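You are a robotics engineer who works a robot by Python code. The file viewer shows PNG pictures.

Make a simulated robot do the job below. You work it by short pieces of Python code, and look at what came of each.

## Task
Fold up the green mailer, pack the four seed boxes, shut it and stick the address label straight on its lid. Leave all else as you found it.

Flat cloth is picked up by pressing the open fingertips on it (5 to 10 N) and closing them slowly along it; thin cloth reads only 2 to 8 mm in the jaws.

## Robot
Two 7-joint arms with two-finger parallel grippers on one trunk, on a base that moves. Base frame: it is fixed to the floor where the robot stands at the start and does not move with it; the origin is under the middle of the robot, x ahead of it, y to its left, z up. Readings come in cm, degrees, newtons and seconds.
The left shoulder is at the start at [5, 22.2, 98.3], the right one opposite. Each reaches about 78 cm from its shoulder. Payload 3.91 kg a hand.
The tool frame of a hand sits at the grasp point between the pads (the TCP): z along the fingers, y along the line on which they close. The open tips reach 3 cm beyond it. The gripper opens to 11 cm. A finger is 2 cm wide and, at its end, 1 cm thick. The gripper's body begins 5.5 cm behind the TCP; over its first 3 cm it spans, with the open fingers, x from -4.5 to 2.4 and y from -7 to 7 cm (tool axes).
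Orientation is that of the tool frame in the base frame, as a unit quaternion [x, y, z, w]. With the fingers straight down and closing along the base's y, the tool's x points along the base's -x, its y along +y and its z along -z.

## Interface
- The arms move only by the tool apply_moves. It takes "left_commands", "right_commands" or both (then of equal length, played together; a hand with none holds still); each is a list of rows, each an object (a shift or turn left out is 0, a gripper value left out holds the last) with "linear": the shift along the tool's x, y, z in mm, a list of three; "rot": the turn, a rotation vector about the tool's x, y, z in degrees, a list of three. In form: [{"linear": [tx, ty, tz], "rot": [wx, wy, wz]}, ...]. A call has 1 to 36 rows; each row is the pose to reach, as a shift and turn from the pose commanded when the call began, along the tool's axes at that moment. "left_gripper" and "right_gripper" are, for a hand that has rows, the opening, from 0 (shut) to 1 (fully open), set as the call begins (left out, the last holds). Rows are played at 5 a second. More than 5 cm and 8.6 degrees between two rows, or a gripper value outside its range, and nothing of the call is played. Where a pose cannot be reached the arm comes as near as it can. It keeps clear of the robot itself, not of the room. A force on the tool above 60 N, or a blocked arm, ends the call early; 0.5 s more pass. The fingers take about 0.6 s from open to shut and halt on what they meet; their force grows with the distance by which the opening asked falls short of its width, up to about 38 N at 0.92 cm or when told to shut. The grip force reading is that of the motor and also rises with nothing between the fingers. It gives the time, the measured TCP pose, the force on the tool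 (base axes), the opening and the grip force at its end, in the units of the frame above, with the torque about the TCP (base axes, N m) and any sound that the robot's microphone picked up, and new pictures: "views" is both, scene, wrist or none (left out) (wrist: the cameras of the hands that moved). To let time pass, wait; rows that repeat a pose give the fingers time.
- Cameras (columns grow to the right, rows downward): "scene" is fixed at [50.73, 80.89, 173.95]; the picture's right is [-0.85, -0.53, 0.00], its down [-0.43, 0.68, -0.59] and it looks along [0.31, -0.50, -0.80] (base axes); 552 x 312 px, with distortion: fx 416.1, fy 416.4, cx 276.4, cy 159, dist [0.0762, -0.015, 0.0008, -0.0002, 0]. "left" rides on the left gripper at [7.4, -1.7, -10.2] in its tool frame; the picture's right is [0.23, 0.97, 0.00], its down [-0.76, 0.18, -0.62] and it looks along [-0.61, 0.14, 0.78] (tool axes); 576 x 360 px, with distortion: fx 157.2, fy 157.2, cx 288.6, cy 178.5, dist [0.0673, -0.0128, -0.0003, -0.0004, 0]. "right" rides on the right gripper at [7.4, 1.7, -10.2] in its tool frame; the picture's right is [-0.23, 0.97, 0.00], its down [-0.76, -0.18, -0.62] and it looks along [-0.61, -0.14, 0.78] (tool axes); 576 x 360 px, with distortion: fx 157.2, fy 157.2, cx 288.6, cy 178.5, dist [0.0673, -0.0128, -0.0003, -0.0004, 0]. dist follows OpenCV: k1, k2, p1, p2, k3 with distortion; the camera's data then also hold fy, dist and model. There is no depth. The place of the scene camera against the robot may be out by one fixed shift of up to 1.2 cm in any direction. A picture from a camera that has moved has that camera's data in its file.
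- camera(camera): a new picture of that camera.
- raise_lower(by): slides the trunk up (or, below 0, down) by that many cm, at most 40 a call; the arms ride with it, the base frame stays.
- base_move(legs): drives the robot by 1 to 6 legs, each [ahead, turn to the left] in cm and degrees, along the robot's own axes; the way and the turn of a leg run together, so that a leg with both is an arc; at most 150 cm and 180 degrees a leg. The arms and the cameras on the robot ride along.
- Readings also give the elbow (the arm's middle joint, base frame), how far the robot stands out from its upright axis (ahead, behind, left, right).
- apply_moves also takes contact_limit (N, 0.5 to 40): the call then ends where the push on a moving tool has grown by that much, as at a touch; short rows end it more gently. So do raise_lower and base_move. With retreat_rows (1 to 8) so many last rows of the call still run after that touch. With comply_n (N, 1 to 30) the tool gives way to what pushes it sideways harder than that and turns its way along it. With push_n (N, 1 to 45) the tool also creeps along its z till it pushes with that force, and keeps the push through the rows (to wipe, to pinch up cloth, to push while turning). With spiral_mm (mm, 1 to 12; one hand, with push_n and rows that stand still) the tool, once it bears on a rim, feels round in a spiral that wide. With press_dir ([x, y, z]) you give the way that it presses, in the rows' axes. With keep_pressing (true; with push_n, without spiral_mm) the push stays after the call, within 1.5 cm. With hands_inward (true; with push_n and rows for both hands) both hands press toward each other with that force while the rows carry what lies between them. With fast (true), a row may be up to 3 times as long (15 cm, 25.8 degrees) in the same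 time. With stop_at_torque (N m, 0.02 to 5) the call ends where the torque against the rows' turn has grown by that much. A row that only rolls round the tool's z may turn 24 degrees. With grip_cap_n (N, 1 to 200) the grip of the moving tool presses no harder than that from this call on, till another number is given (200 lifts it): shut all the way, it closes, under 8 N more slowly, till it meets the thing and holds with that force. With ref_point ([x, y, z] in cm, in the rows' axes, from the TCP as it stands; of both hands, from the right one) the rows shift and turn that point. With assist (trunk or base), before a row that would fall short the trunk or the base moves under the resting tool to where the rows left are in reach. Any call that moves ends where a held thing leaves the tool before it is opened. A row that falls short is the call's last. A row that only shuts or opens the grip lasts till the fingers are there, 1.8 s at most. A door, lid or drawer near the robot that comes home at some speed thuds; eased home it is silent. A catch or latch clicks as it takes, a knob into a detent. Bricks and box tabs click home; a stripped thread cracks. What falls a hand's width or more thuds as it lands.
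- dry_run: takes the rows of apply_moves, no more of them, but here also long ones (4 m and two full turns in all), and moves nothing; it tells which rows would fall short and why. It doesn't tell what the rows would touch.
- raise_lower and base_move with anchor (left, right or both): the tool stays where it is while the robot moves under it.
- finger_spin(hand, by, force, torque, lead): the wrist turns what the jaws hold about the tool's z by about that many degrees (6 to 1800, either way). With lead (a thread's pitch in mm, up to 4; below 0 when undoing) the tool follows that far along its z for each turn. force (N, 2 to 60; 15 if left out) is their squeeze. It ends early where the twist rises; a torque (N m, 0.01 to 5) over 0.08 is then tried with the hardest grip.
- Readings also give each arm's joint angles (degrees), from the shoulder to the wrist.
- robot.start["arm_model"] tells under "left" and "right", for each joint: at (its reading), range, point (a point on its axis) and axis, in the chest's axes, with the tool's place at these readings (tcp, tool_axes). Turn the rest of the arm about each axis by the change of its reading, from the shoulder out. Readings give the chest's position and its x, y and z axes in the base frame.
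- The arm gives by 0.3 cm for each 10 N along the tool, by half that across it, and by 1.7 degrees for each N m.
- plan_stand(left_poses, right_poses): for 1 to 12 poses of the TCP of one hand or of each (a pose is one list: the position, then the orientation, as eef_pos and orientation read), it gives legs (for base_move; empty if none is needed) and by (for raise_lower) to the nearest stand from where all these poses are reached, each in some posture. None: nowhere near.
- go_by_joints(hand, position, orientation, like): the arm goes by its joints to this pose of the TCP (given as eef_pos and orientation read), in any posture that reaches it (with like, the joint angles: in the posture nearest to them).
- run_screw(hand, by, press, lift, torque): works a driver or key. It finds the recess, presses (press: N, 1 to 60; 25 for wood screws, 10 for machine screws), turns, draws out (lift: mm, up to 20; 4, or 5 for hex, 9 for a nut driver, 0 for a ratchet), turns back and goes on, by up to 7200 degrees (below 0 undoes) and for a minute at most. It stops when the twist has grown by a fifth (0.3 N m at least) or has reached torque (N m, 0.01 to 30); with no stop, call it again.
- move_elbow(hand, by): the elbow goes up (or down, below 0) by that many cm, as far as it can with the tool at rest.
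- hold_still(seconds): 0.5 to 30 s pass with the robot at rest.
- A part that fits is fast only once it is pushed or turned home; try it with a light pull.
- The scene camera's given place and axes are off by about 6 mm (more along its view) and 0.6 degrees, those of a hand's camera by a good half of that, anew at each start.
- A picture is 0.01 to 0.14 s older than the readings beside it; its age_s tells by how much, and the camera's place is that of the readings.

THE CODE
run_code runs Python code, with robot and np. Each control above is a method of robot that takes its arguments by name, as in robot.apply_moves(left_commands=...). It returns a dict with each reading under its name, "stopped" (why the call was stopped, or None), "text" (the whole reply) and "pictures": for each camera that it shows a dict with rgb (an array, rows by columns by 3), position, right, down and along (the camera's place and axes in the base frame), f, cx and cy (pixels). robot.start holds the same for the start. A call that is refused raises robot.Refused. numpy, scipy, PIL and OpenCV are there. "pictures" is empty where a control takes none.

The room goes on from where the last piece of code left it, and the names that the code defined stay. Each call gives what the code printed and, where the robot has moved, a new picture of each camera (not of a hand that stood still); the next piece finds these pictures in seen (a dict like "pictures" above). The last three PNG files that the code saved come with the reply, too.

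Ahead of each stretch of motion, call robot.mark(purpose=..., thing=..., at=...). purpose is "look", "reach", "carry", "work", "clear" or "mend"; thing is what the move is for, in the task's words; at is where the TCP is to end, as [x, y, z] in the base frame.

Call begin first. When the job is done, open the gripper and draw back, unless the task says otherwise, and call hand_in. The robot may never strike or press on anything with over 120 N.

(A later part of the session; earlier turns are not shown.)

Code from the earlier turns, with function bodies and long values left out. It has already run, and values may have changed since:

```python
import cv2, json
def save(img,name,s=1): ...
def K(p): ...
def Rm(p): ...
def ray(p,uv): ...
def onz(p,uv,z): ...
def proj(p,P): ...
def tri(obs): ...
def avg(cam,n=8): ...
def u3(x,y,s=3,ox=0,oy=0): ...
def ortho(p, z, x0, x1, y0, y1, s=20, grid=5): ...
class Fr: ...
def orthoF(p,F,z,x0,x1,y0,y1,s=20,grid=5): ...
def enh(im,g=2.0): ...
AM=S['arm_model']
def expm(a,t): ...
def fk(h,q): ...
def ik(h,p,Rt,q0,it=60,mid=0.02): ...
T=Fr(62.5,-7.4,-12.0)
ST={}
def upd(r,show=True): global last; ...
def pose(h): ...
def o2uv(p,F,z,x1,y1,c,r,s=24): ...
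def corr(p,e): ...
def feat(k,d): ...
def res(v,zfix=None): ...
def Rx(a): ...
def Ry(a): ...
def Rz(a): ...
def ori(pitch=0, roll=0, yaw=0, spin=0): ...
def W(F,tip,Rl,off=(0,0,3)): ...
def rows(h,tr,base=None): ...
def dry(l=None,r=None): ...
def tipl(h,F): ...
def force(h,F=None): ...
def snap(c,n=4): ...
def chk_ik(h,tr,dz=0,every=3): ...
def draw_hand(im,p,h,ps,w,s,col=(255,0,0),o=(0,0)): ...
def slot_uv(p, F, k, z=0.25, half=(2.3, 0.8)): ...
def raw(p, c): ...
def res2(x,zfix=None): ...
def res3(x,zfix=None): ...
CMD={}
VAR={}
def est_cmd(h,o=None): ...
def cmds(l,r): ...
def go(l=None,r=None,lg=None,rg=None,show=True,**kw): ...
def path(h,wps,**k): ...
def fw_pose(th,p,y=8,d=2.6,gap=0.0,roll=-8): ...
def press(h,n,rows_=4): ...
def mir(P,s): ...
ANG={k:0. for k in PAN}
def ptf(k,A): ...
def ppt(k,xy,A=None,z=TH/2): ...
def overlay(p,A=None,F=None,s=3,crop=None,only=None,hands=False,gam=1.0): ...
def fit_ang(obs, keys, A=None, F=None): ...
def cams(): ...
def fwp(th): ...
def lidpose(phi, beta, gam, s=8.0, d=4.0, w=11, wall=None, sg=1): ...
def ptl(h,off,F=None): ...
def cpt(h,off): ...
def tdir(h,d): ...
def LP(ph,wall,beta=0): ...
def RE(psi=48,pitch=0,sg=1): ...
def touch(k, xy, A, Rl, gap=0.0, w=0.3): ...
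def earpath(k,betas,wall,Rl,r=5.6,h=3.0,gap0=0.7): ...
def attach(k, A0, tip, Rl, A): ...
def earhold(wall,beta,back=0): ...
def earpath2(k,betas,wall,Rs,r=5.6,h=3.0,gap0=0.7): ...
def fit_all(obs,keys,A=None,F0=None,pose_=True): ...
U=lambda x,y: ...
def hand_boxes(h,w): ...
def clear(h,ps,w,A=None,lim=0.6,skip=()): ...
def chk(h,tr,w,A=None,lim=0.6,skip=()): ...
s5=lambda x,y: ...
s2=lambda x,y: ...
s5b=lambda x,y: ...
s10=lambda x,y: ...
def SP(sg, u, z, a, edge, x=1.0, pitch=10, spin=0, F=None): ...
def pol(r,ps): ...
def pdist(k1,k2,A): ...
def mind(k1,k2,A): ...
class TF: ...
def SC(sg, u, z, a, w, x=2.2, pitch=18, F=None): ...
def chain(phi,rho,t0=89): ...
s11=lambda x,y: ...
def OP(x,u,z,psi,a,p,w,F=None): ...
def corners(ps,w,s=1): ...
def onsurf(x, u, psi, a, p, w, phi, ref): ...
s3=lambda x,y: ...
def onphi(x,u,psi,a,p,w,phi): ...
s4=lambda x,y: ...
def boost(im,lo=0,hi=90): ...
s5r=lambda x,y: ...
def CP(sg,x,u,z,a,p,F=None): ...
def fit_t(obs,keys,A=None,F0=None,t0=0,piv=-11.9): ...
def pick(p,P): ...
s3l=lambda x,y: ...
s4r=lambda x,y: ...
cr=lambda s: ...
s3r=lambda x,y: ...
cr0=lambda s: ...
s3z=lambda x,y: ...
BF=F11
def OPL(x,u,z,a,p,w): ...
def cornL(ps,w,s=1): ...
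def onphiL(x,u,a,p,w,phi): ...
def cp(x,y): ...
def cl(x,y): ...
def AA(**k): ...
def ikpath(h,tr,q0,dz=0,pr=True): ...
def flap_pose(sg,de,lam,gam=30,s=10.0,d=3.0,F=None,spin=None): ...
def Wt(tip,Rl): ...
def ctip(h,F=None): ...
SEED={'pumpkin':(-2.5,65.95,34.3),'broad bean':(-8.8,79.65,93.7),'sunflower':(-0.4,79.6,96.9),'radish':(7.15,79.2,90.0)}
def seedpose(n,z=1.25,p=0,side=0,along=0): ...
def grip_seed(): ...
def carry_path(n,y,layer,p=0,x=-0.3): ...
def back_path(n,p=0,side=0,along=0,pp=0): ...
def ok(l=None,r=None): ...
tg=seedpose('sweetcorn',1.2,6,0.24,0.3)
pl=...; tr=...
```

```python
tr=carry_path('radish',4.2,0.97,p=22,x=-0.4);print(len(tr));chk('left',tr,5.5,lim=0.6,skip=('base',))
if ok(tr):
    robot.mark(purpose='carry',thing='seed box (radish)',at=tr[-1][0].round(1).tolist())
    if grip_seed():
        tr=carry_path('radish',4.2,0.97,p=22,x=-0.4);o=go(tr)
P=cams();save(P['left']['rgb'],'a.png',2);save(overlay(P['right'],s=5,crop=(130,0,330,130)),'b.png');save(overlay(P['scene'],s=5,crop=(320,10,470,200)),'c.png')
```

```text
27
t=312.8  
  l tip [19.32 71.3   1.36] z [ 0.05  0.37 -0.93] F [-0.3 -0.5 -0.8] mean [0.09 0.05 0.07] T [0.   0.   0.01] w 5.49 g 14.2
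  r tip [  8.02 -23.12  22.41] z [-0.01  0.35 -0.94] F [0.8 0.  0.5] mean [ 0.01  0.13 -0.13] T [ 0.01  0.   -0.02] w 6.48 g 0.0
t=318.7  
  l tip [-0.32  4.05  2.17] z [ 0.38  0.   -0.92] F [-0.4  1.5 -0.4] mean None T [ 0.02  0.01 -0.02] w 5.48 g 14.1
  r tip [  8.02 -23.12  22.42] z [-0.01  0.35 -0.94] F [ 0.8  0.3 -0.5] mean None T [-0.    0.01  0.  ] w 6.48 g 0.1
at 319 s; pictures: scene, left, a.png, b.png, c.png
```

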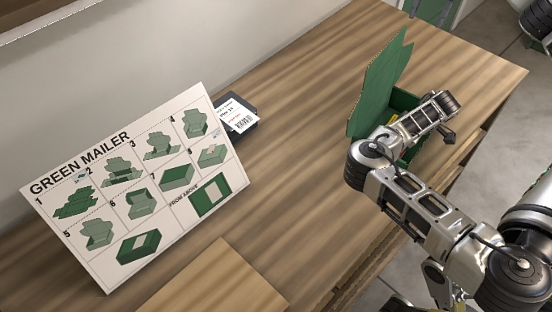

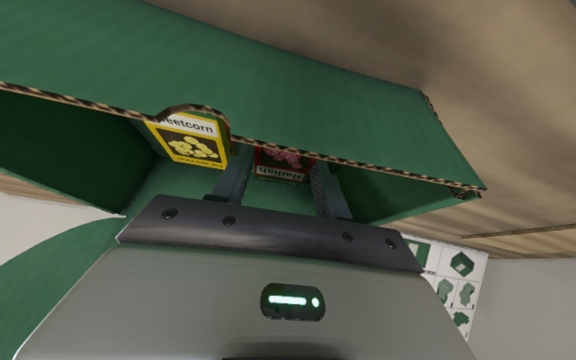

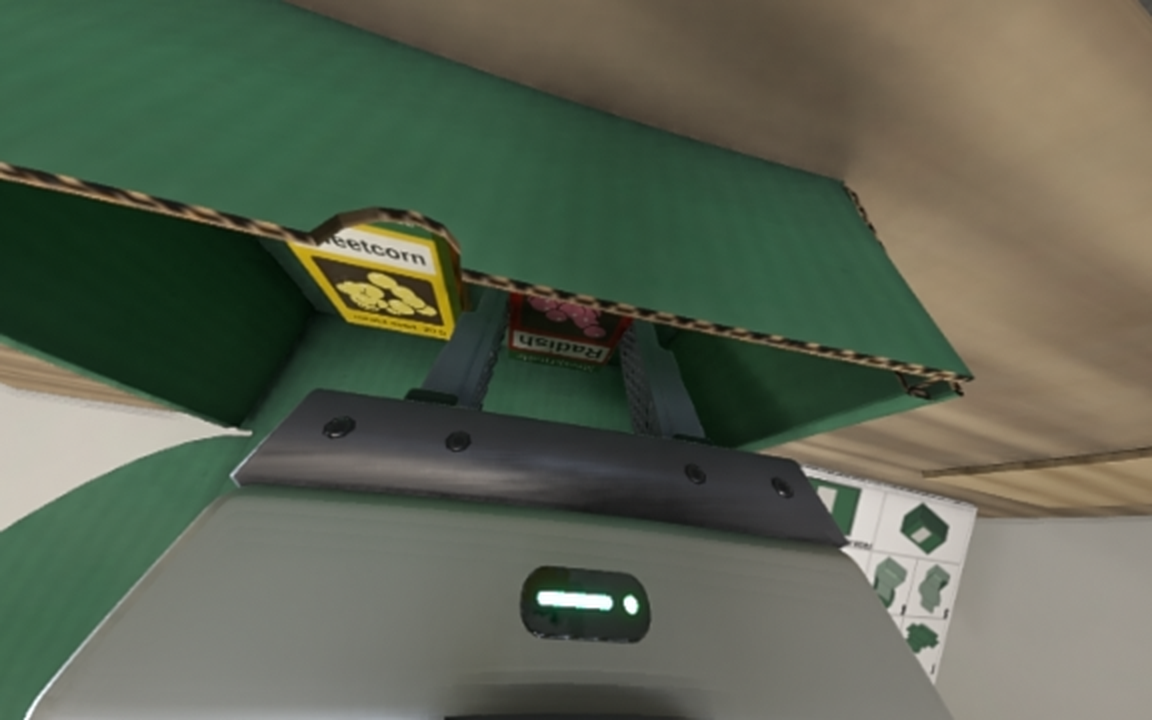

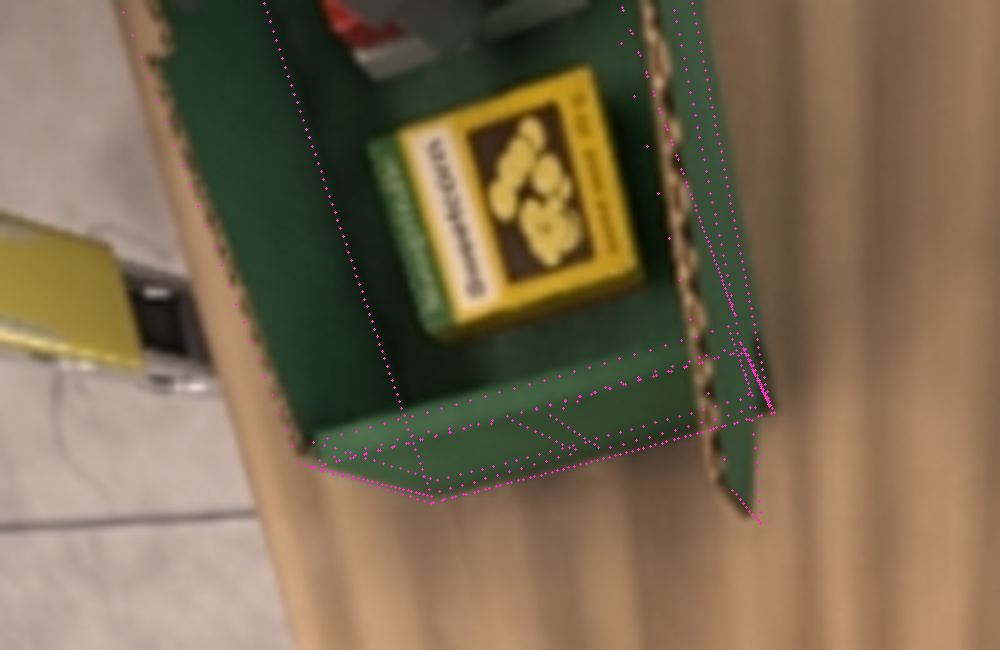

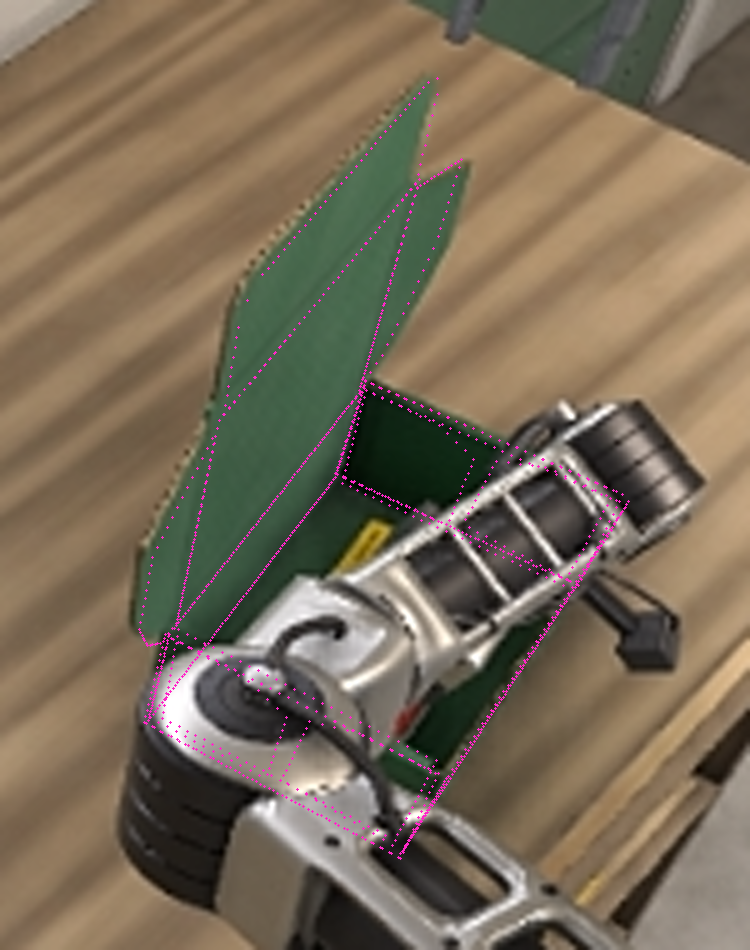

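```python
def lid_pose(lam,s,y,d,Rl0,F=None):
    A0_=AA(B=90,L=0);tip0=ppt('L',(15.3+s,y),A0_)+[-d,0,0]
    tip,Rl=attach('L',A0_,tip0,Rl0,AA(L=lam));return W(F or BF,tip,Rl)
def corner_pose(lam,gam=60,ins=1.9,s=10.7,d=3.33):
    g=np.radians(gam);return lid_pose(lam,s-ins*np.cos(g),10.77-ins*np.sin(g),d,ori(gam,0,-90))
def tuck_pose(lam,ka,pitch,t=5.4,y=0,gap=0.0,spin=180):
    A=AA(L=lam,K=ka);Rl=ori(pitch,0,0,spin);return W(BF,touch('K',(30.36+t,y),A,Rl,gap),Rl)
GAM=25
def seqs():
    L_=[flap_pose(1,5,0,GAM,9.6)]+[flap_pose(1,de,0,GAM,9.6) for de in np.linspace(5,97,7)[1:]]+[flap_pose(1,97,l_,GAM,9.6) for l_ in (14,28,41)]
    e=L_[-1];L_+=[(e[0]-6*e[1][:,2],e[1]),corner_pose(41,ins=-4),corner_pose(41)]
    R_=[flap_pose(-1,0,0,GAM,9.6)]+[flap_pose(-1,de,0,GAM,9.6) for de in np.linspace(0,97,7)[1:]]+[flap_pose(-1,97,l_,GAM,9.6) for l_ in (14,28,41)]
    e=R_[-1];R_+=[(e[0]-5*e[1][:,2],e[1]),W(BF,(-6,-17,20),ori(40,0,0,180)),tuck_pose(41,0,12,y=-14,gap=2)]+[tuck_pose(41,k_,p_) for k_,p_ in[(0,12),(45,22),(90,40),(125,52)]]+[tuck_pose(66,108,56)]
    return L_,R_
def dense_(h,wps): return path(h,wps,v=3,w=8,ease=False,smooth=False,start=pose(h))
RG=np.array(AM['left']['range'])
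def scan(h,wps,dz,back):
    c=np.array(ST['chest position'])+[0,0,dz]-back*np.array(ST['chest axes'][0]);A=np.array(ST['chest axes']);q=np.array(ST[h+'_joint angles']);bad=0;out=[];prev=pose(h)
    for w_ in wps:
        for p,Rr in path(h,[w_],v=3,w=8,ease=False,start=prev):
            q,e,er,pt=ik(h,A@(p-c),A@Rr,q,it=25,mid=0.05);bad=max(bad,e,er/3)
        prev=w_;out.append(q.copy())
    out=np.array(out);m=np.minimum(out-RG[:,0],RG[:,1]-out)
    return bad,m.min(0).round(),out
L_,R_=seqs()
for back in(0,8):
    for dz in(0,6,12):
        for h,w_ in(('left',L_),('right',R_)):
            b,m,Q=scan(h,w_,dz,back);print(back,dz,h,'bad %.1f'%b,'margins',m)
```

```text
0 0 left bad 0.3 margins [50.  4.  3.  5. 67.  1. 18.]
0 0 right bad 3.2 margins [55. 44.  0.  0.  0.  1. 34.]
0 6 left bad 0.0 margins [64.  1.  4. 11. 71.  0. 16.]
0 6 right bad 2.9 margins [46. 31.  0.  0.  0.  2. 32.]
0 12 left bad 0.0 margins [77.  1.  5. 18. 74.  0. 15.]
0 12 right bad 4.2 margins [41. 21.  0.  2.  0.  2. 32.]
8 0 left bad 0.0 margins [61. 15. 18. 22. 67.  2. 38.]
8 0 right bad 4.6 margins [73. 36. 38.  2.  0.  2. 66.]
8 6 left bad 0.0 margins [74. 16. 20. 27. 69.  0. 42.]
8 6 right bad 4.0 margins [63. 29. 14.  2.  0.  2. 63.]
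8 12 left bad 0.0 margins [89. 19. 28. 34. 72.  1. 48.]
8 12 right bad 3.9 margins [57. 31.  0.  2.  0.  2. 39.]
at 319 s; pictures: none, as the robot has not moved
```

```python
for back,dz in[(0,6),(8,6)]:
    b,m,Q=scan('right',R_,dz,back);print(back,dz)
    for w_,q in zip(R_,Q):
        c=np.array(ST['chest position'])+[0,0,dz]-back*np.array(ST['chest axes'][0]);A=np.array(ST['chest axes'])
        P_,R__,ax,pt=fk('right',q);print('  ',BF.l(w_[0]+3*w_[1][:,2]).round(1),q.round(),'err %.1f'%np.linalg.norm(A@(w_[0]-c)-P_),'elbow',T.l(A.T@pt[3]+c).round(),'wrist',T.l(A.T@pt[5]+c).round())
b,m,Q=scan('left',L_,6,0)
for w_,q in zip(L_,Q): print('  ',BF.l(w_[0]+3*w_[1][:,2]).round(1),q.round())
print(ST['right_joint angles'],ST['left_joint angles'])
```

```text
0 6
   [  7.7 -13.8  17.3] [ 84.  41. -77.  60. -74.  92. -82.] err 0.0 elbow [-19. -21.  35.] wrist [  9. -16.  37.]
   [  6.8 -13.7  17.3] [ 83.  49. -79.  73. -74.  83. -62.] err 0.0 elbow [-22. -24.  35.] wrist [  6. -16.  37.]
   [  6.  -13.3  17.3] [ 84.  55. -81.  85. -78.  75. -41.] err 0.0 elbow [-24. -26.  35.] wrist [  2. -15.  37.]
   [  5.4 -12.8  17.3] [ 84.  58. -82.  95. -85.  69. -18.] err 0.0 elbow [-26. -27.  36.] wrist [ -1. -13.  37.]
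   [  4.9 -12.1  17.3] [ 85.  60. -84. 102. -95.  68.   6.] err 0.0 elbow [-26. -27.  36.] wrist [ -3. -11.  37.]
   [  4.7 -11.2  17.3] [  86.   58.  -85.  108. -104.   70.   31.] err 0.0 elbow [-26. -27.  36.] wrist [-4. -7. 37.]
   [  4.7 -10.4  17.3] [  87.   54.  -86.  110. -111.   76.   54.] err 0.0 elbow [-24. -26.  36.] wrist [-5. -4. 37.]
   [  2.4 -10.4  16.3] [  81.   64.  -88.  125. -131.   66.   65.] err 0.0 elbow [-28. -28.  35.] wrist [-12.  -5.  33.]
   [  0.5 -10.4  14.8] [  69.   71.  -89.  134. -160.   58.   80.] err 0.0 elbow [-32. -30.  33.] wrist [-17.  -6.  28.]
   [ -0.9 -10.4  13. ] [ -13.   10.    4.  135. -164.   57.    1.] err 0.0 elbow [-47.  -7.   8.] wrist [-21.  -6.  22.]
   [ -5.4 -10.1  15.1] [ -20.    8.    9.  144. -159.   59.   -2.] err 0.5 elbow [-50.  -6.   9.] wrist [-25.  -7.  24.]
   [ -6. -17.  20.] [   9.   43.   13.  136. -128.   99.   15.] err 0.0 elbow [-38. -23.  16.] wrist [-19. -14.  37.]
   [ -3.6 -14.   25.1] [  66.   54.  -41.  112. -101.  113.   36.] err 0.0 elbow [-25. -26.  31.] wrist [-8. -9. 47.]
   [-5.1  0.  23.8] [ 84.  42. -66. 122. -95. 104.  65.] err 0.0 elbow [-19. -22.  36.] wrist [-11.   4.  45.]
   [-7.6 -0.  20. ] [  82.   50.  -74.  137. -107.   95.   73.] err 0.0 elbow [-22. -24.  35.] wrist [-17.   4.  40.]
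   [-6.4 -0.  15.7] [  73.   53.  -85.  144. -141.   85.   79.] err 0.9 elbow [-24. -25.  32.] wrist [-21.   3.  33.]
   [-4.  0. 14.] [ 105.   43. -132.  144. -164.   74.  112.] err 0.3 elbow [-20. -22.  42.] wrist [-22.   3.  28.]
   [-7.2  0.   8.5] [ 106.   17. -147.  144. -164.   88.  140.] err 2.0 elbow [-14. -11.  44.] wrist [-26.   6.  24.]
8 6
   [  7.7 -13.8  17.3] [  90.   13.  -74.    4.  -82.   98. -108.] err 1.5 elbow [-21.  -8.  38.] wrist [  7. -15.  38.]
   [  6.8 -13.7  17.3] [ 85.  27. -74.  33. -79.  90. -80.] err 0.0 elbow [-23. -15.  36.] wrist [  6. -16.  37.]
   [  6.  -13.3  17.3] [ 83.  38. -76.  55. -80.  80. -54.] err 0.0 elbow [-26. -19.  35.] wrist [  2. -15.  37.]
   [  5.4 -12.8  17.3] [ 83.  44. -78.  69. -85.  73. -30.] err 0.0 elbow [-28. -22.  35.] wrist [ -1. -13.  37.]
   [  4.9 -12.1  17.3] [ 85.  47. -81.  79. -92.  69.  -5.] err 0.0 elbow [-29. -23.  36.] wrist [ -3. -11.  37.]
   [  4.7 -11.2  17.3] [  86.   46.  -84.   86. -101.   69.   20.] err 0.0 elbow [-29. -23.  36.] wrist [-4. -7. 37.]
   [  4.7 -10.4  17.3] [  88.   44.  -87.   88. -108.   73.   42.] err 0.0 elbow [-28. -22.  37.] wrist [-5. -4. 37.]
   [  2.4 -10.4  16.3] [  83.   54.  -88.  106. -126.   61.   57.] err 0.0 elbow [-32. -25.  35.] wrist [-12.  -5.  33.]
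   [  0.5 -10.4  14.8] [  73.   62.  -88.  117. -152.   52.   73.] err 0.0 elbow [-36. -27.  33.] wrist [-17.  -6.  28.]
   [ -0.9 -10.4  13. ] [   3.    6.    3.  120. -164.   58.   -3.] err 0.0 elbow [-46.  -5.   8.] wrist [-21.  -6.  22.]
   [ -5.4 -10.1  15.1] [  -3.    8.    5.  131. -162.   63.   -1.] err 0.0 elbow [-50.  -6.   8.] wrist [-26.  -7.  24.]
   [ -6. -17.  20.] [  25.   36.    2.  119. -137.   98.    8.] err 0.0 elbow [-39. -20.  16.] wrist [-19. -14.  37.]
   [ -3.6 -14.   25.1] [  70.   42.  -42.   92. -112.  113.   24.] err 0.0 elbow [-29. -22.  31.] wrist [-8. -9. 47.]
   [-5.1  0.  23.8] [  83.   36.  -65.  103. -101.  104.   51.] err 0.0 elbow [-25. -19.  35.] wrist [-11.   4.  45.]
   [-7.6 -0.  20. ] [  80.   45.  -71.  120. -110.   92.   59.] err 0.0 elbow [-29. -22.  34.] wrist [-17.   4.  40.]
   [-6.4 -0.  15.7] [  72.   51.  -81.  130. -139.   78.   69.] err 0.0 elbow [-32. -24.  31.] wrist [-22.   3.  33.]
   [-4.  0. 14.] [  65.   52.  -84.  129. -161.   70.   75.] err 0.0 elbow [-33. -24.  29.] wrist [-23.   3.  28.]
   [-7.2  0.   8.5] [ 100.   41. -133.  130. -164.   65.  109.] err 1.4 elbow [-27. -21.  40.] wrist [-25.   3.  24.]
   [ 7.4 13.8 17.3] [ 88.  32. -88.  95.  93. -67. -12.]
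   [ 6.6 13.6 17.3] [ 89.  32. -89. 101.  84. -66.  12.]
   [ 5.9 13.2 17.3] [ 90.  30. -90. 106.  76. -69.  36.]
   [ 5.3 12.7 17.3] [ 91.  26. -91. 107.  70. -75.  57.]
   [ 4.9 12.  17.3] [ 92.  20. -92. 106.  67. -82.  76.]
   [ 4.7 11.2 17.3] [ 93.  14. -93. 102.  67. -88.  92.]
   [ 4.7 10.4 17.3] [ 94.   8. -94.  95.  69. -93. 106.]
   [ 2.4 10.4 16.3] [  95.    4. -102.  106.   58.  -96.  122.]
   [ 0.5 10.4 14.8] [  94.   -3. -111.  110.   46. -104.  135.]
   [-0.9 10.4 13. ] [  89.  -11. -120.  108.   36. -114.  144.]
   [-6.4 10.1 15.5] [  99.  -22. -120.  113.   53. -115.  156.]
   [-3.2 14.2 15.1] [ 106.   39. -143.  133.  -39.  -38.   81.]
   [-1.3  9.1 12.9] [  96.   31. -133.  123.  -31.  -36.   76.]
[99.5, 30.5, -76.6, 24.4, -83.0, 111.0, -102.1] [82.6, -3.8, -98.6, 87.3, 61.2, -87.3, 106.0]
at 319 s; pictures: none, as the robot has not moved
```

```python
def tuck_pose(lam,ka,Rl,t=5.4,y=0,gap=0.0):
    A=AA(L=lam,K=ka);return W(BF,touch('K',(30.36+t,y),A,Rl,gap),Rl)
def TR(p,r): return ori(p,r,0,180)
def seqs(GAM=12,s=10.2,rl=30):
    L_=[flap_pose(1,de,0,GAM,s) for de in np.linspace(5,97,5)]+[flap_pose(1,97,l_,GAM,s) for l_ in (20,41)]
    e=L_[-1];L_+=[(e[0]-5*e[1][:,2],e[1]),corner_pose(41,ins=-4),corner_pose(41)]
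    R_=[flap_pose(-1,de,0,GAM,s) for de in np.linspace(0,97,5)]+[flap_pose(-1,97,l_,GAM,s) for l_ in (20,41)]
    e=R_[-1];R_+=[(e[0]-5*e[1][:,2],e[1]),W(BF,(-5,-16,21),TR(30,15))]+[tuck_pose(41,k_,TR(p_,rl)) for k_,p_ in[(0,5),(45,15),(90,30),(125,42)]]+[tuck_pose(66,108,TR(45,rl))]
    return L_,R_
L_,R_=seqs()
for back,dz in[(0,0),(0,6),(0,12),(4,6)]:
    for h,w_ in(('left',L_),('right',R_)):
        b,m,Q=scan(h,w_,dz,back);print(back,dz,h,'bad %.1f'%b,'margins',m)
        if dz==6 and back==0:
            for a,q in zip(w_,Q): print('     ',BF.l(a[0]+3*a[1][:,2]).round(1),q.round())
```

```text
0 0 left bad 0.4 margins [56. 14. 12.  5. 66. 12. 27.]
0 0 right bad 1.7 margins [65. 62. 49.  0. 14. 17. 85.]
0 6 left bad 0.0 margins [65. 14.  4. 11. 71.  6. 27.]
      [ 7.4 13.8 17.9] [ 92.  23. -88.  87.  93. -81. -10.]
      [ 6.2 13.4 17.9] [ 93.  23. -90.  93.  89. -80.  20.]
      [ 5.3 12.7 17.9] [ 95.  20. -92.  95.  85. -81.  48.]
      [ 4.8 11.6 17.9] [ 96.  15. -93.  93.  84. -85.  74.]
      [ 4.7 10.4 17.9] [ 97.   9. -95.  87.  85. -88.  97.]
      [ 1.4 10.4 16.3] [ 100.    5. -104.  106.   67.  -89.  121.]
      [-1.3 10.4 13.5] [  96.   -6. -115.  112.   48. -102.  142.]
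      [-5.3 10.3 16.5] [  98.   -9. -109.  117.   54. -109.  145.]
      [-3.2 14.2 15.1] [ 105.   39. -143.  133.  -38.  -37.   80.]
      [-1.3  9.1 12.9] [  95.   32. -133.  123.  -31.  -36.   75.]
0 6 right bad 0.9 margins [75. 61. 53.  0.  0. 23. 87.]
      [  7.7 -13.8  17.9] [ 88.  40. -83.  67. -82.  92. -74.]
      [  6.4 -13.5  17.9] [ 90.  46. -86.  78. -82.  86. -45.]
      [  5.4 -12.8  17.9] [ 91.  50. -88.  88. -86.  81. -15.]
      [  4.8 -11.7  17.9] [ 93.  50. -90.  95. -91.  80.  16.]
      [  4.7 -10.4  17.9] [ 95.  48. -92.  98. -95.  82.  46.]
      [  1.4 -10.4  16.3] [  89.   63.  -94.  123. -119.   67.   62.]
      [ -1.3 -10.4  13.5] [  60.   74.  -84.  136. -164.   55.   81.]
      [ -5.3 -10.3  16.5] [  57.   82.  -77.  144. -159.   55.   78.]
      [ -5. -16.  21.] [ 71.  86. -66. 123. -89.  62.  30.]
      [-4.9  0.  24. ] [ 80.  57. -66. 113. -72.  81.  46.]
      [-7.6  0.  20.4] [ 73.  68. -68. 129. -83.  67.  51.]
      [-6.8  0.  16.1] [  63.   74.  -73.  138. -111.   49.   64.]
      [-4.3 -0.  14. ] [  53.   71.  -73.  139. -141.   43.   80.]
      [-7.4  0.   8.6] [  22.   71.  -58.  139. -164.   39.   85.]
0 12 left bad 0.0 margins [80. 16.  9. 18. 75.  1. 33.]
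0 12 right bad 0.0 margins [50. 52. 55.  4.  0. 19. 96.]
4 6 left bad 0.0 margins [71. 18. 15. 18. 71.  9. 35.]
4 6 right bad 0.4 margins [75. 54. 53.  6.  4. 21. 83.]
at 319 s; pictures: none, as the robot has not moved
```

```python
robot.mark(purpose='clear',thing='seed box (radish)',at=(CMD['left'][0]+[0,0,12]).round(1).tolist())
o=go([CMD['left']],lg=7.0)
o=upd(robot.raise_lower(by=12))
for h in('left','right'): CMD[h]=pose(h);VAR[h]=1.0
print(tipl('left',BF),tipl('right',BF),ST['trunk travel left (down, up)'])
P=cams();save(overlay(P['left'],s=2),'a.png');save(overlay(P['right'],s=5,crop=(140,0,340,150)),'b.png');save(overlay(P['scene'],s=5,crop=(320,10,470,200)),'c.png')
```

```text
t=319.2  
  l tip [-0.32  4.04  2.17] z [ 0.38  0.   -0.92] F [-1.5  0.3  0.3] mean [-0.33 -0.26  0.18] T [-0.01 -0.04  0.  ] w 7.0 g 0.1
  r tip [  8.02 -23.12  22.41] z [-0.01  0.35 -0.94] F [ 0.4 -0.9 -0.9] mean [0.08 0.57 0.23] T [-0.01 -0.02  0.02] w 6.48 g 0.1
t=321.2 stop=None
 l tip [-2.74  9.83 14.17] z [ 0.38  0.06 -0.92] F [ 0.  -0.1  0.2] w 7.00 g 0.1
 r tip [  9.53 -15.7   34.27] z [-0.07  0.34 -0.94] F [-0.   0.5  0.5] w 6.48 g 0.0
[-0.36  4.07 14.17] [  8.   -23.    34.27] [-47.7, 0.6]
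at 321 s; pictures: scene, right, left, a.png, b.png, c.png
```

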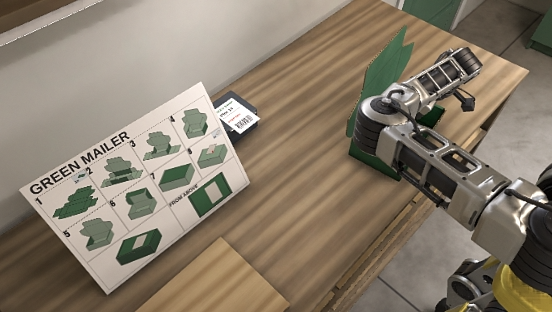

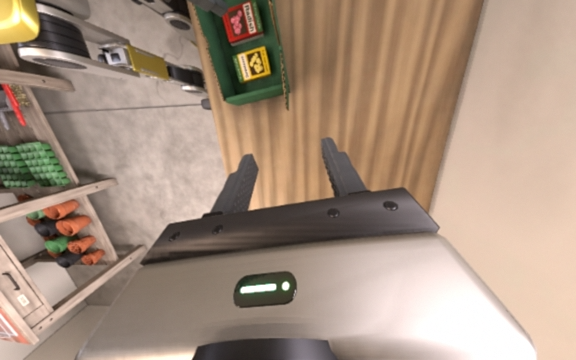

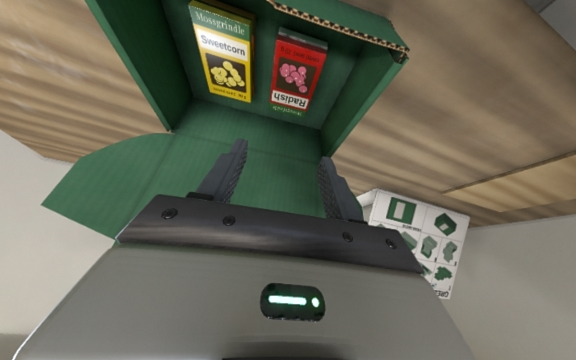

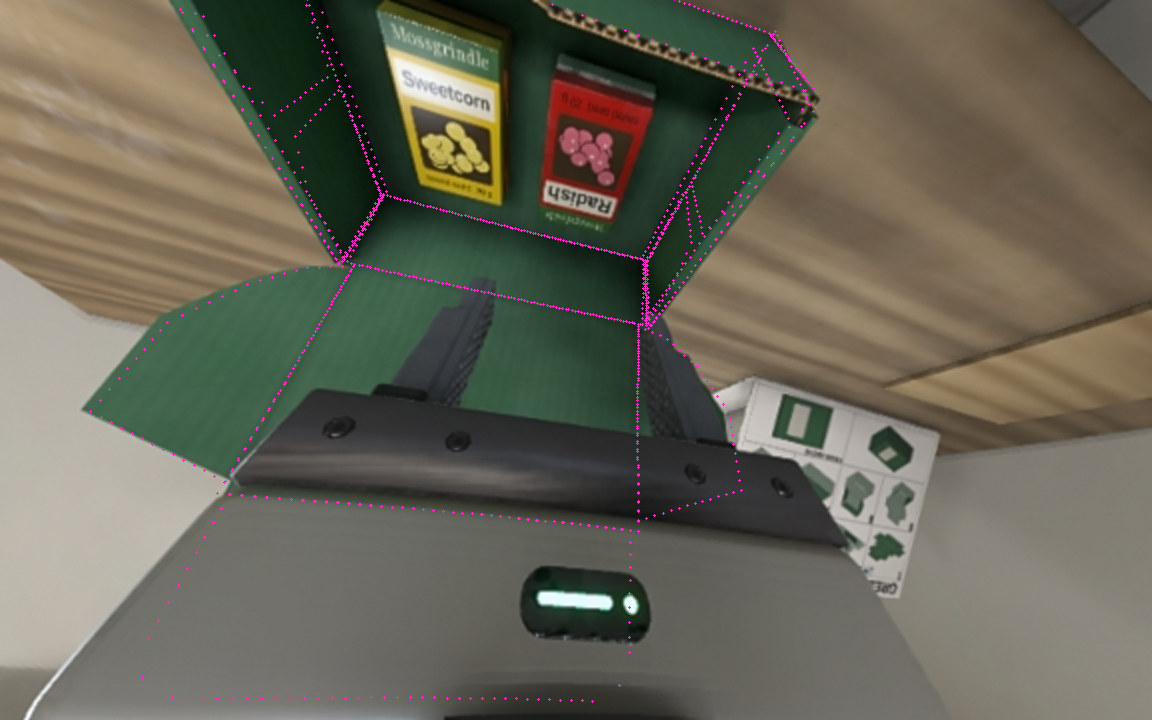

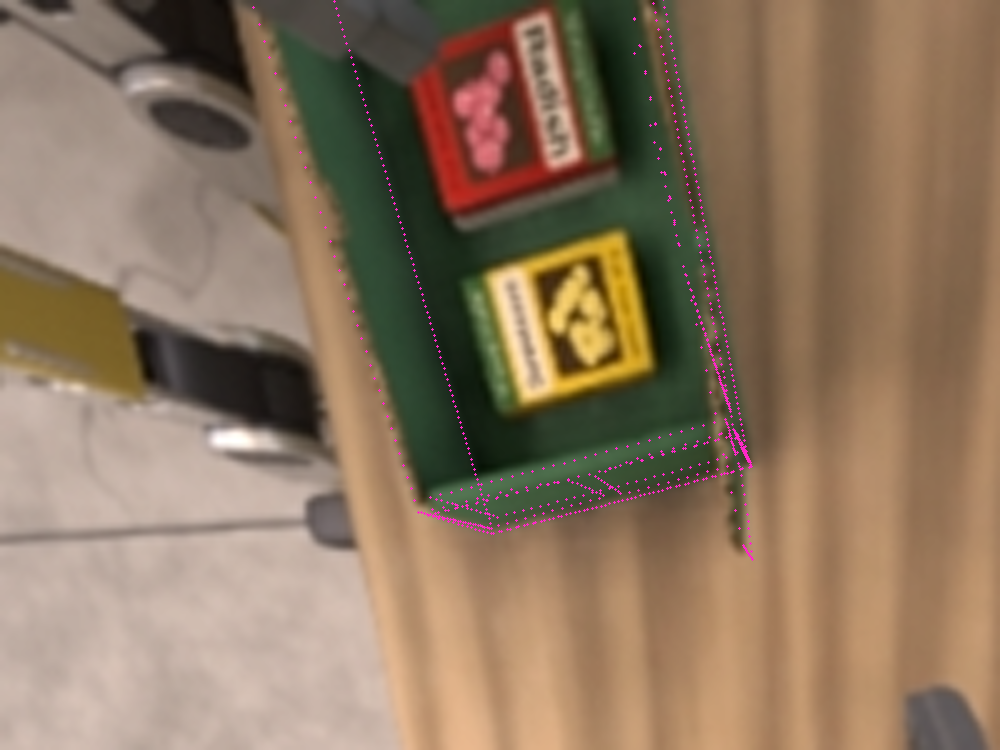

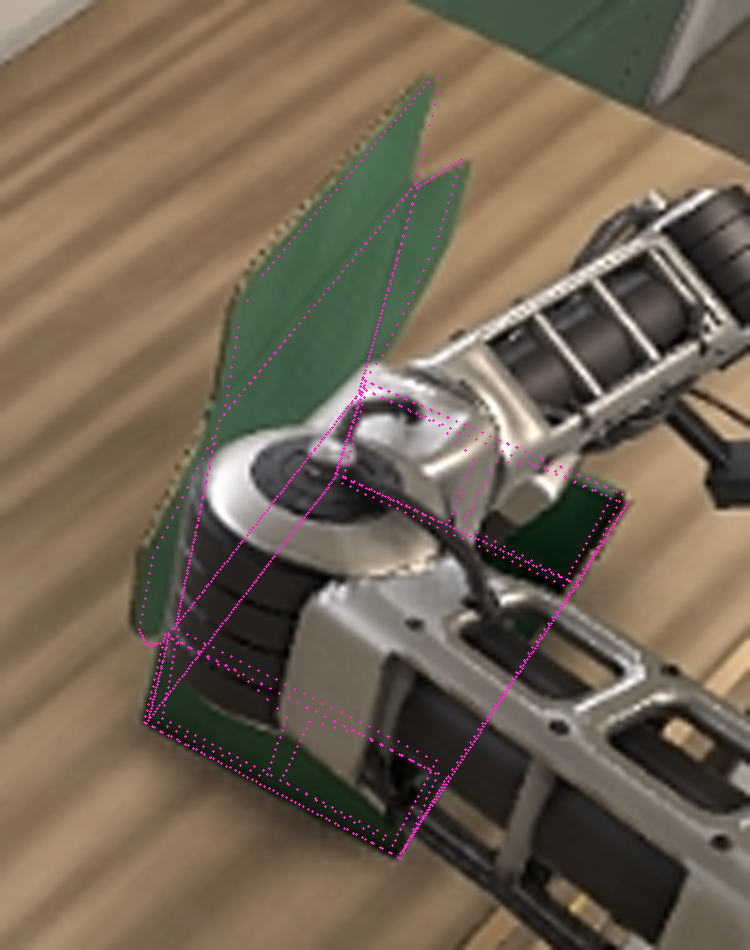

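```python
ANG.update(Dl=3,Dr=3,L=-1.0,K=-1)
FG=dict(gam=15,s=9.7,d=4.0)
def fp_(sg,de,lam,back=0,**k):
    kk=dict(FG);kk.update(k);p,Rr=flap_pose(sg,de,lam,**kk);return (p-back*Rr[:,2],Rr)
for sg,h in((1,'left'),(-1,'right')):
    for de,lam in[(3,-1),(25,-1),(50,-1),(75,-1),(99,0),(99,20),(99,42)]:
        print(h,de,lam,clear(h,fp_(sg,de,lam),0.3,AA(L=lam,Dl=de,Dr=de),lim=1.5,skip=('Dl','Dr')))
lt=path('left',[W(BF,(-1.0,10,19),ori(18,0,-18)),W(BF,(2.0,17,24),ori(15,0,-60)),fp_(1,3,-1,5.5)],v=3,w=7)
rt=path('right',[fp_(-1,3,-1,5.5)],n=len(lt))
chk('left',lt,5,lim=1.2);chk('right',rt,5,lim=1.2);print(len(lt))
def coarse(sg): return [fp_(sg,3,-1,5.5),fp_(sg,3,-1)]+[fp_(sg,de,0) for de in(20,40,60,80,99)]+[fp_(sg,99,l_) for l_ in(10,20,30,42)]+[fp_(sg,99,42,5)]
dry(lt[3::4]+coarse(1),rt[3::4]+coarse(-1));print(len(lt[3::4]))
```

```text
left 3 -1 []
left 25 -1 []
left 50 -1 []
left 75 -1 []
left 99 0 ['K/motor 1.1']
left 99 20 ['K/motor 1.1']
left 99 42 ['K/motor 1.1']
right 3 -1 ['K/cam 1.5']
right 25 -1 []
right 50 -1 []
right 75 -1 []
right 99 0 []
right 99 20 []
right 99 42 []
16
dry: right hand would fall short: row 15, 16 (row 15: joint 5 at its end (1 is at the shoulder); short by 2.0 cm and 10.0 degrees; another posture of the arm reaches the last pose; with assist the robot looks for a place from which the rows are in reach)
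4
at 321 s; pictures: scene
```

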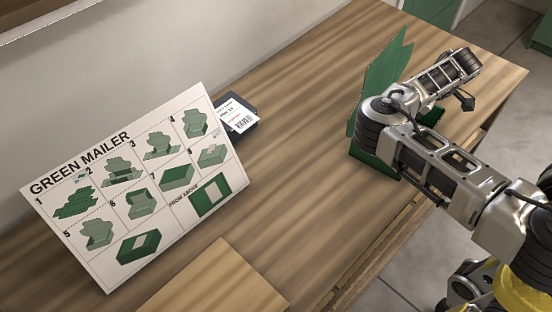

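```python
hd=np.array(ST['chest axes'][0]);hd[2]=0
def sh(tr,back,dz=0): return [(p+back*hd-[0,0,dz],Rr) for p,Rr in tr]
def rseq(gam,s,d,rl=32,lam=42):
    k=dict(gam=gam,s=s,d=d)
    R_=[fp_(-1,3,-1,5.5,**k),fp_(-1,3,-1,**k)]+[fp_(-1,de,0,**k) for de in(20,40,60,80,99)]+[fp_(-1,99,l_,**k) for l_ in(10,20,30,36,lam)]+[fp_(-1,99,lam,4.5,**k)]
    R_+=[W(BF,(-5,-16,21),TR(25,18))]+[tuck_pose(lam,k_,TR(p_,rl)) for k_,p_ in[(0,5),(45,15),(90,28),(125,38)]]+[tuck_pose(55,110,TR(38,rl)),tuck_pose(68,106,TR(38,rl))]
    return R_
for gam,s,d in[(15,9.7,4.0),(5,10.4,4.3)]:
    for back in(0,3,5,7):
        t=robot.dry_run(**cmds(None,sh(rseq(gam,s,d),back)))['text'];print(gam,back,t[:260])
```

```text
15 0 right hand would fall short: row 11, 12, 13, 15 (row 11: joint 5 at its end (1 is at the shoulder); short by 0.6 cm and 3.0 degrees; another posture of the arm reaches the last pose; with assist the robot looks for a place from which the rows are in reach)
15 3 right hand would fall short: row 11, 12, 13 (row 11: joint 5 at its end (1 is at the shoulder); short by 0.4 cm and 2.0 degrees; another posture of the arm reaches the last pose; with assist the robot looks for a place from which the rows are in reach)
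15 5 right hand would fall short: row 12, 13 (row 12: joint 5 at its end (1 is at the shoulder); short by 1.4 cm and 6.0 degrees; another posture of the arm reaches the last pose; with assist the robot looks for a place from which the rows are in reach)
15 7 right hand would fall short: row 1, 2, 12 (row 1: joint 4 at its end (1 is at the shoulder); short by 2.3 cm and 1.0 degrees; another posture of the arm reaches the last pose; with assist the robot looks for a place from which the rows are in reach)
5 0 right hand would fall short: row 15 (row 15: the arm would meet the other arm; short by 0.7 cm and 1.0 degrees; another posture of the arm reaches the last pose; with assist the robot looks for a place from which the rows are in reach)
5 3 every row is in reach
5 5 every row is in reach
5 7 every row is in reach
at 321 s; pictures: scene
```

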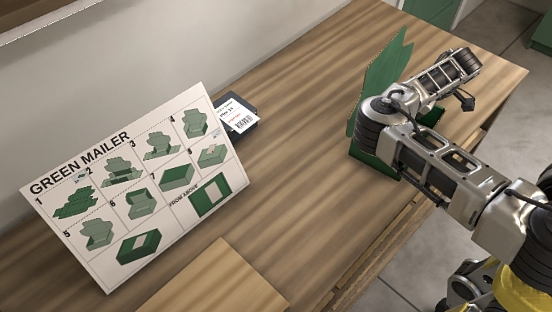

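```python
FGS={1:dict(gam=15,s=9.7,d=4.0),-1:dict(gam=7,s=10.2,d=4.2)}
def fp_(sg,de,lam,back=0,**k):
    kk=dict(FGS[sg]);kk.update(k);p,Rr=flap_pose(sg,de,lam,**kk);return (p-back*Rr[:,2],Rr)
print([ (de,clear('right',fp_(-1,de,-1),0.3,AA(L=-1,Dl=de,Dr=de),lim=1.5,skip=('Dl','Dr'))) for de in(3,10,25,60,99)])
lt=path('left',[W(BF,(-1.0,10,19),ori(18,0,-18)),W(BF,(2.0,17,23.5),ori(15,0,-60)),fp_(1,3,-1,4.8)],v=3,w=7)
rt=path('right',[fp_(-1,3,-1,4.5)],n=len(lt))
chk('left',lt,4,lim=1.0);chk('right',rt,4,lim=1.0)
def coarse(sg): return [fp_(sg,3,-1)]+[fp_(sg,de,0) for de in(20,40,60,80,99)]+[fp_(sg,99,l_) for l_ in(10,20,30,36,42)]
if ok(lt+coarse(1),rt+coarse(-1)):
    robot.mark(purpose='reach',thing='mailer dust flaps',at=fp_(1,3,-1)[0].round(1).tolist())
    o=go(lt,rt,lg=3.6,rg=3.6)
    P=cams();save(overlay(P['left'],s=2),'a.png');save(overlay(P['right'],s=2),'b.png');save(overlay(P['scene'],s=5,crop=(320,10,470,200)),'c.png')
```

```text
[(3, ['K/cam 0.8']), (10, ['K/cam 0.8']), (25, ['K/cam 1.0']), (60, ['K/cam 1.3']), (99, ['K/cam 1.4'])]
dry: right hand would fall short: row 27 (row 27: joint 5 at its end (1 is at the shoulder); short by 0.6 cm and 3.0 degrees; another posture of the arm reaches the last pose; with assist the robot looks for a place from which the rows are in reach)
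at 321 s; pictures: scene
```

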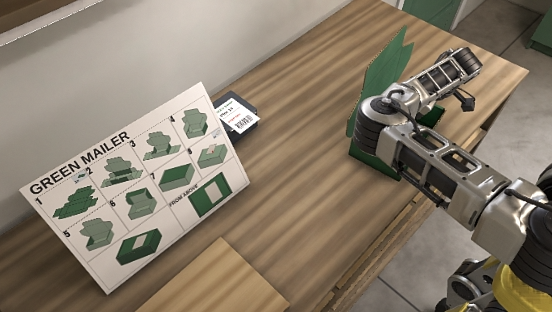

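```python
FGS[-1]=dict(gam=5,s=10.4,d=4.2)
def coarse(sg,end=44): return [fp_(sg,3,-1)]+[fp_(sg,de,0) for de in(20,40,60,80,99)]+[fp_(sg,de,l_) for de,l_ in((99,10),(99,20),(97,30),(94,36),(93,end))]
rt=path('right',[fp_(-1,3,-1,4.5)],n=len(lt))
print([ (de,clear('right',fp_(-1,de,-1),0.3,AA(L=-1,Dl=de,Dr=de),lim=1.5,skip=('Dl','Dr'))) for de in(3,10,25,60,99)])
if ok(lt+coarse(1),rt+coarse(-1)):
    robot.mark(purpose='reach',thing='mailer dust flaps',at=fp_(1,3,-1)[0].round(1).tolist())
    o=go(lt,rt,lg=3.6,rg=3.6)
    P=cams();save(overlay(P['left'],s=2),'a.png');save(overlay(P['right'],s=2),'b.png');save(overlay(P['scene'],s=5,crop=(320,10,470,200)),'c.png')
```

```text
[(3, ['K/cam 0.7']), (10, ['K/cam 0.7']), (25, ['K/cam 1.0']), (60, ['K/cam 1.3']), (99, [])]
t=325.0  
  l tip [ 7.72 16.05 22.09] z [-0.01 -0.26 -0.97] F [-0.   0.1  0.5] mean None T [ 0.03 -0.04  0.  ] w 3.62 g 0.0
  r tip [  7.58 -15.51  22.73] z [-0.01  0.08 -1.  ] F [ 0.2  0.1 -0.3] mean None T [ 0.01 -0.02 -0.02] w 3.56 g 0.0
at 325 s; pictures: scene, right, left, a.png, b.png, c.png
```

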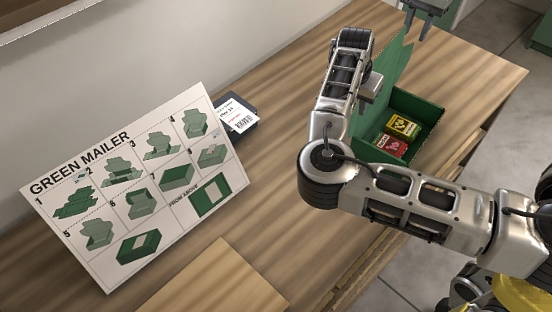

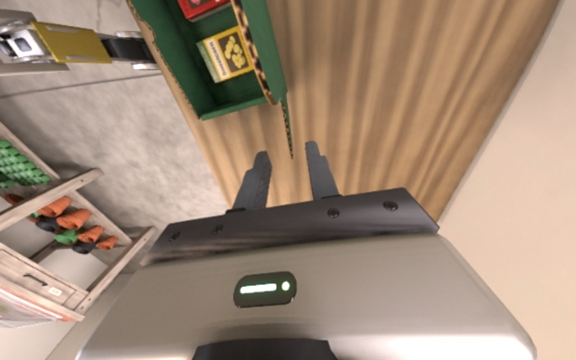

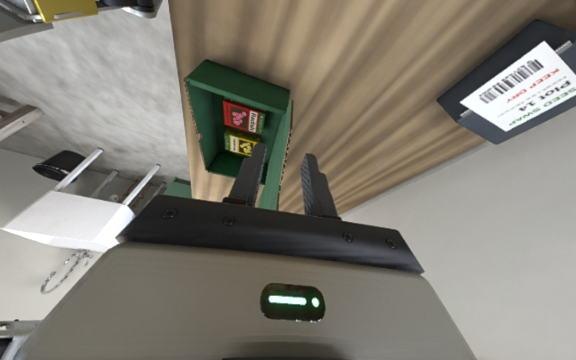

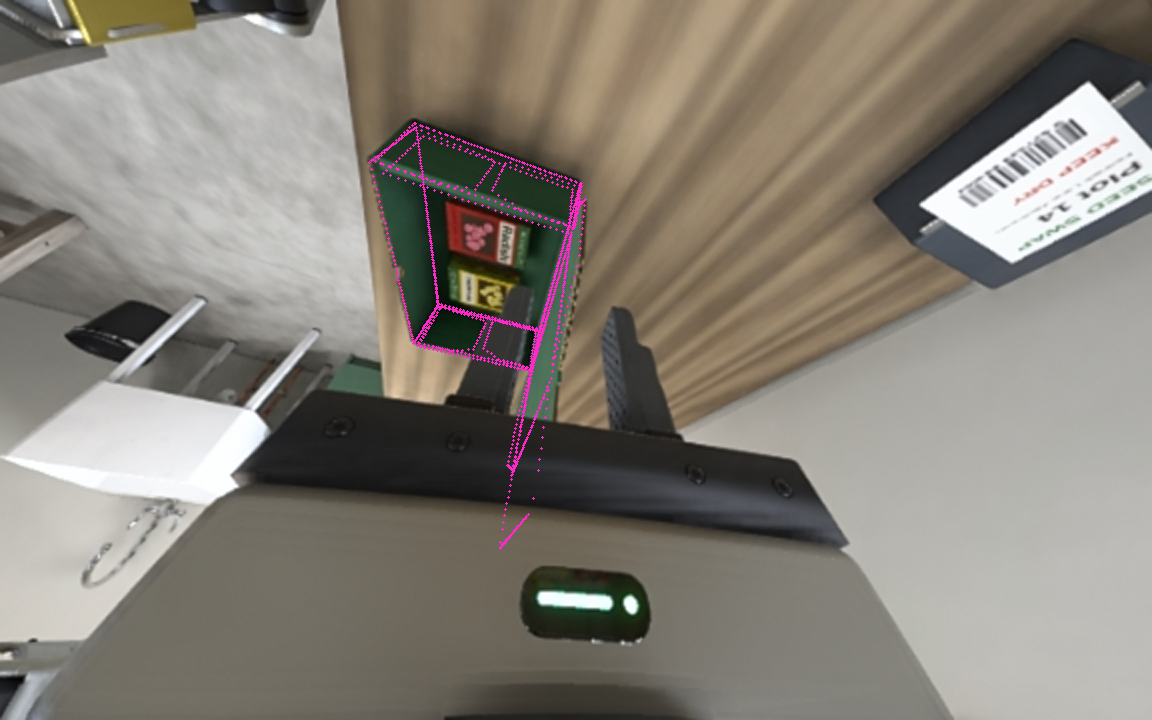

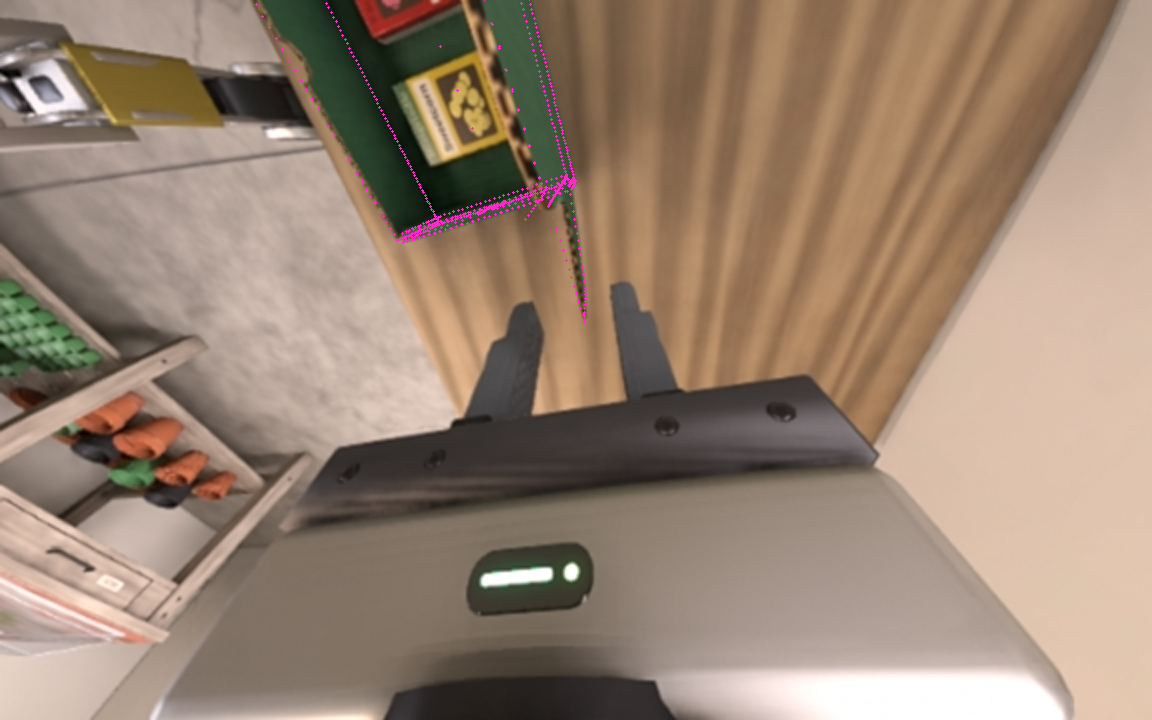

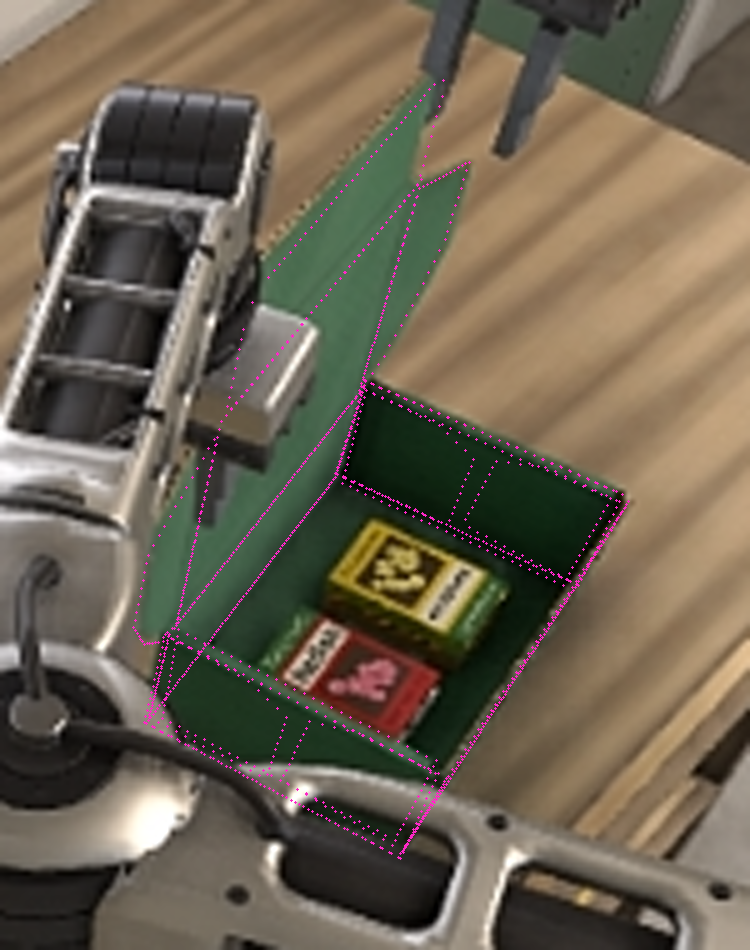

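```python
PL_lab1=snap('left',16);PS_lab=snap('scene',16)
lt=path('left',[fp_(1,0.5,-1.2)],n=7);rt=path('right',[fp_(-1,3,-1)],n=7)
o=go(lt,rt,contact_limit=4)
if not o['stopped']:
    o=go([CMD['left']],[CMD['right']],lg=0,rg=0,grip_cap_n=15)
P=cams();save(overlay(P['left'],s=2),'a.png');save(overlay(P['right'],s=2),'b.png');save(overlay(P['scene'],s=5,crop=(320,10,470,200)),'c.png')
```

```text
t=327.9  
  l tip [ 7.94 14.85 17.63] z [-0.01 -0.26 -0.97] F [-0.4 -0.3 -0.5] mean None T [-0.03  0.01  0.  ] w 3.62 g 0.1
  r tip [  7.66 -15.05  18.34] z [-0.01  0.08 -1.  ] F [-0.4  0.7  0.2] mean None T [ 0.06  0.03 -0.02] w 3.56 g 0.0
t=329.8  
  l tip [ 7.76 14.77 17.56] z [-0.02 -0.26 -0.97] F [ 0.5 -0.9  0.2] mean [ 0.17 -0.13 -0.02] T [ 0.17 -0.12  0.06] w 0.22 g 38.2
  r tip [  7.66 -15.05  18.34] z [-0.01  0.08 -1.  ] F [0.6 1.  0.5] mean [-0.04 -0.16  0.02] T [ 0.03  0.03 -0.02] w 0.25 g 16.9
at 330 s; pictures: scene, right, left, a.png, b.png, c.png
```

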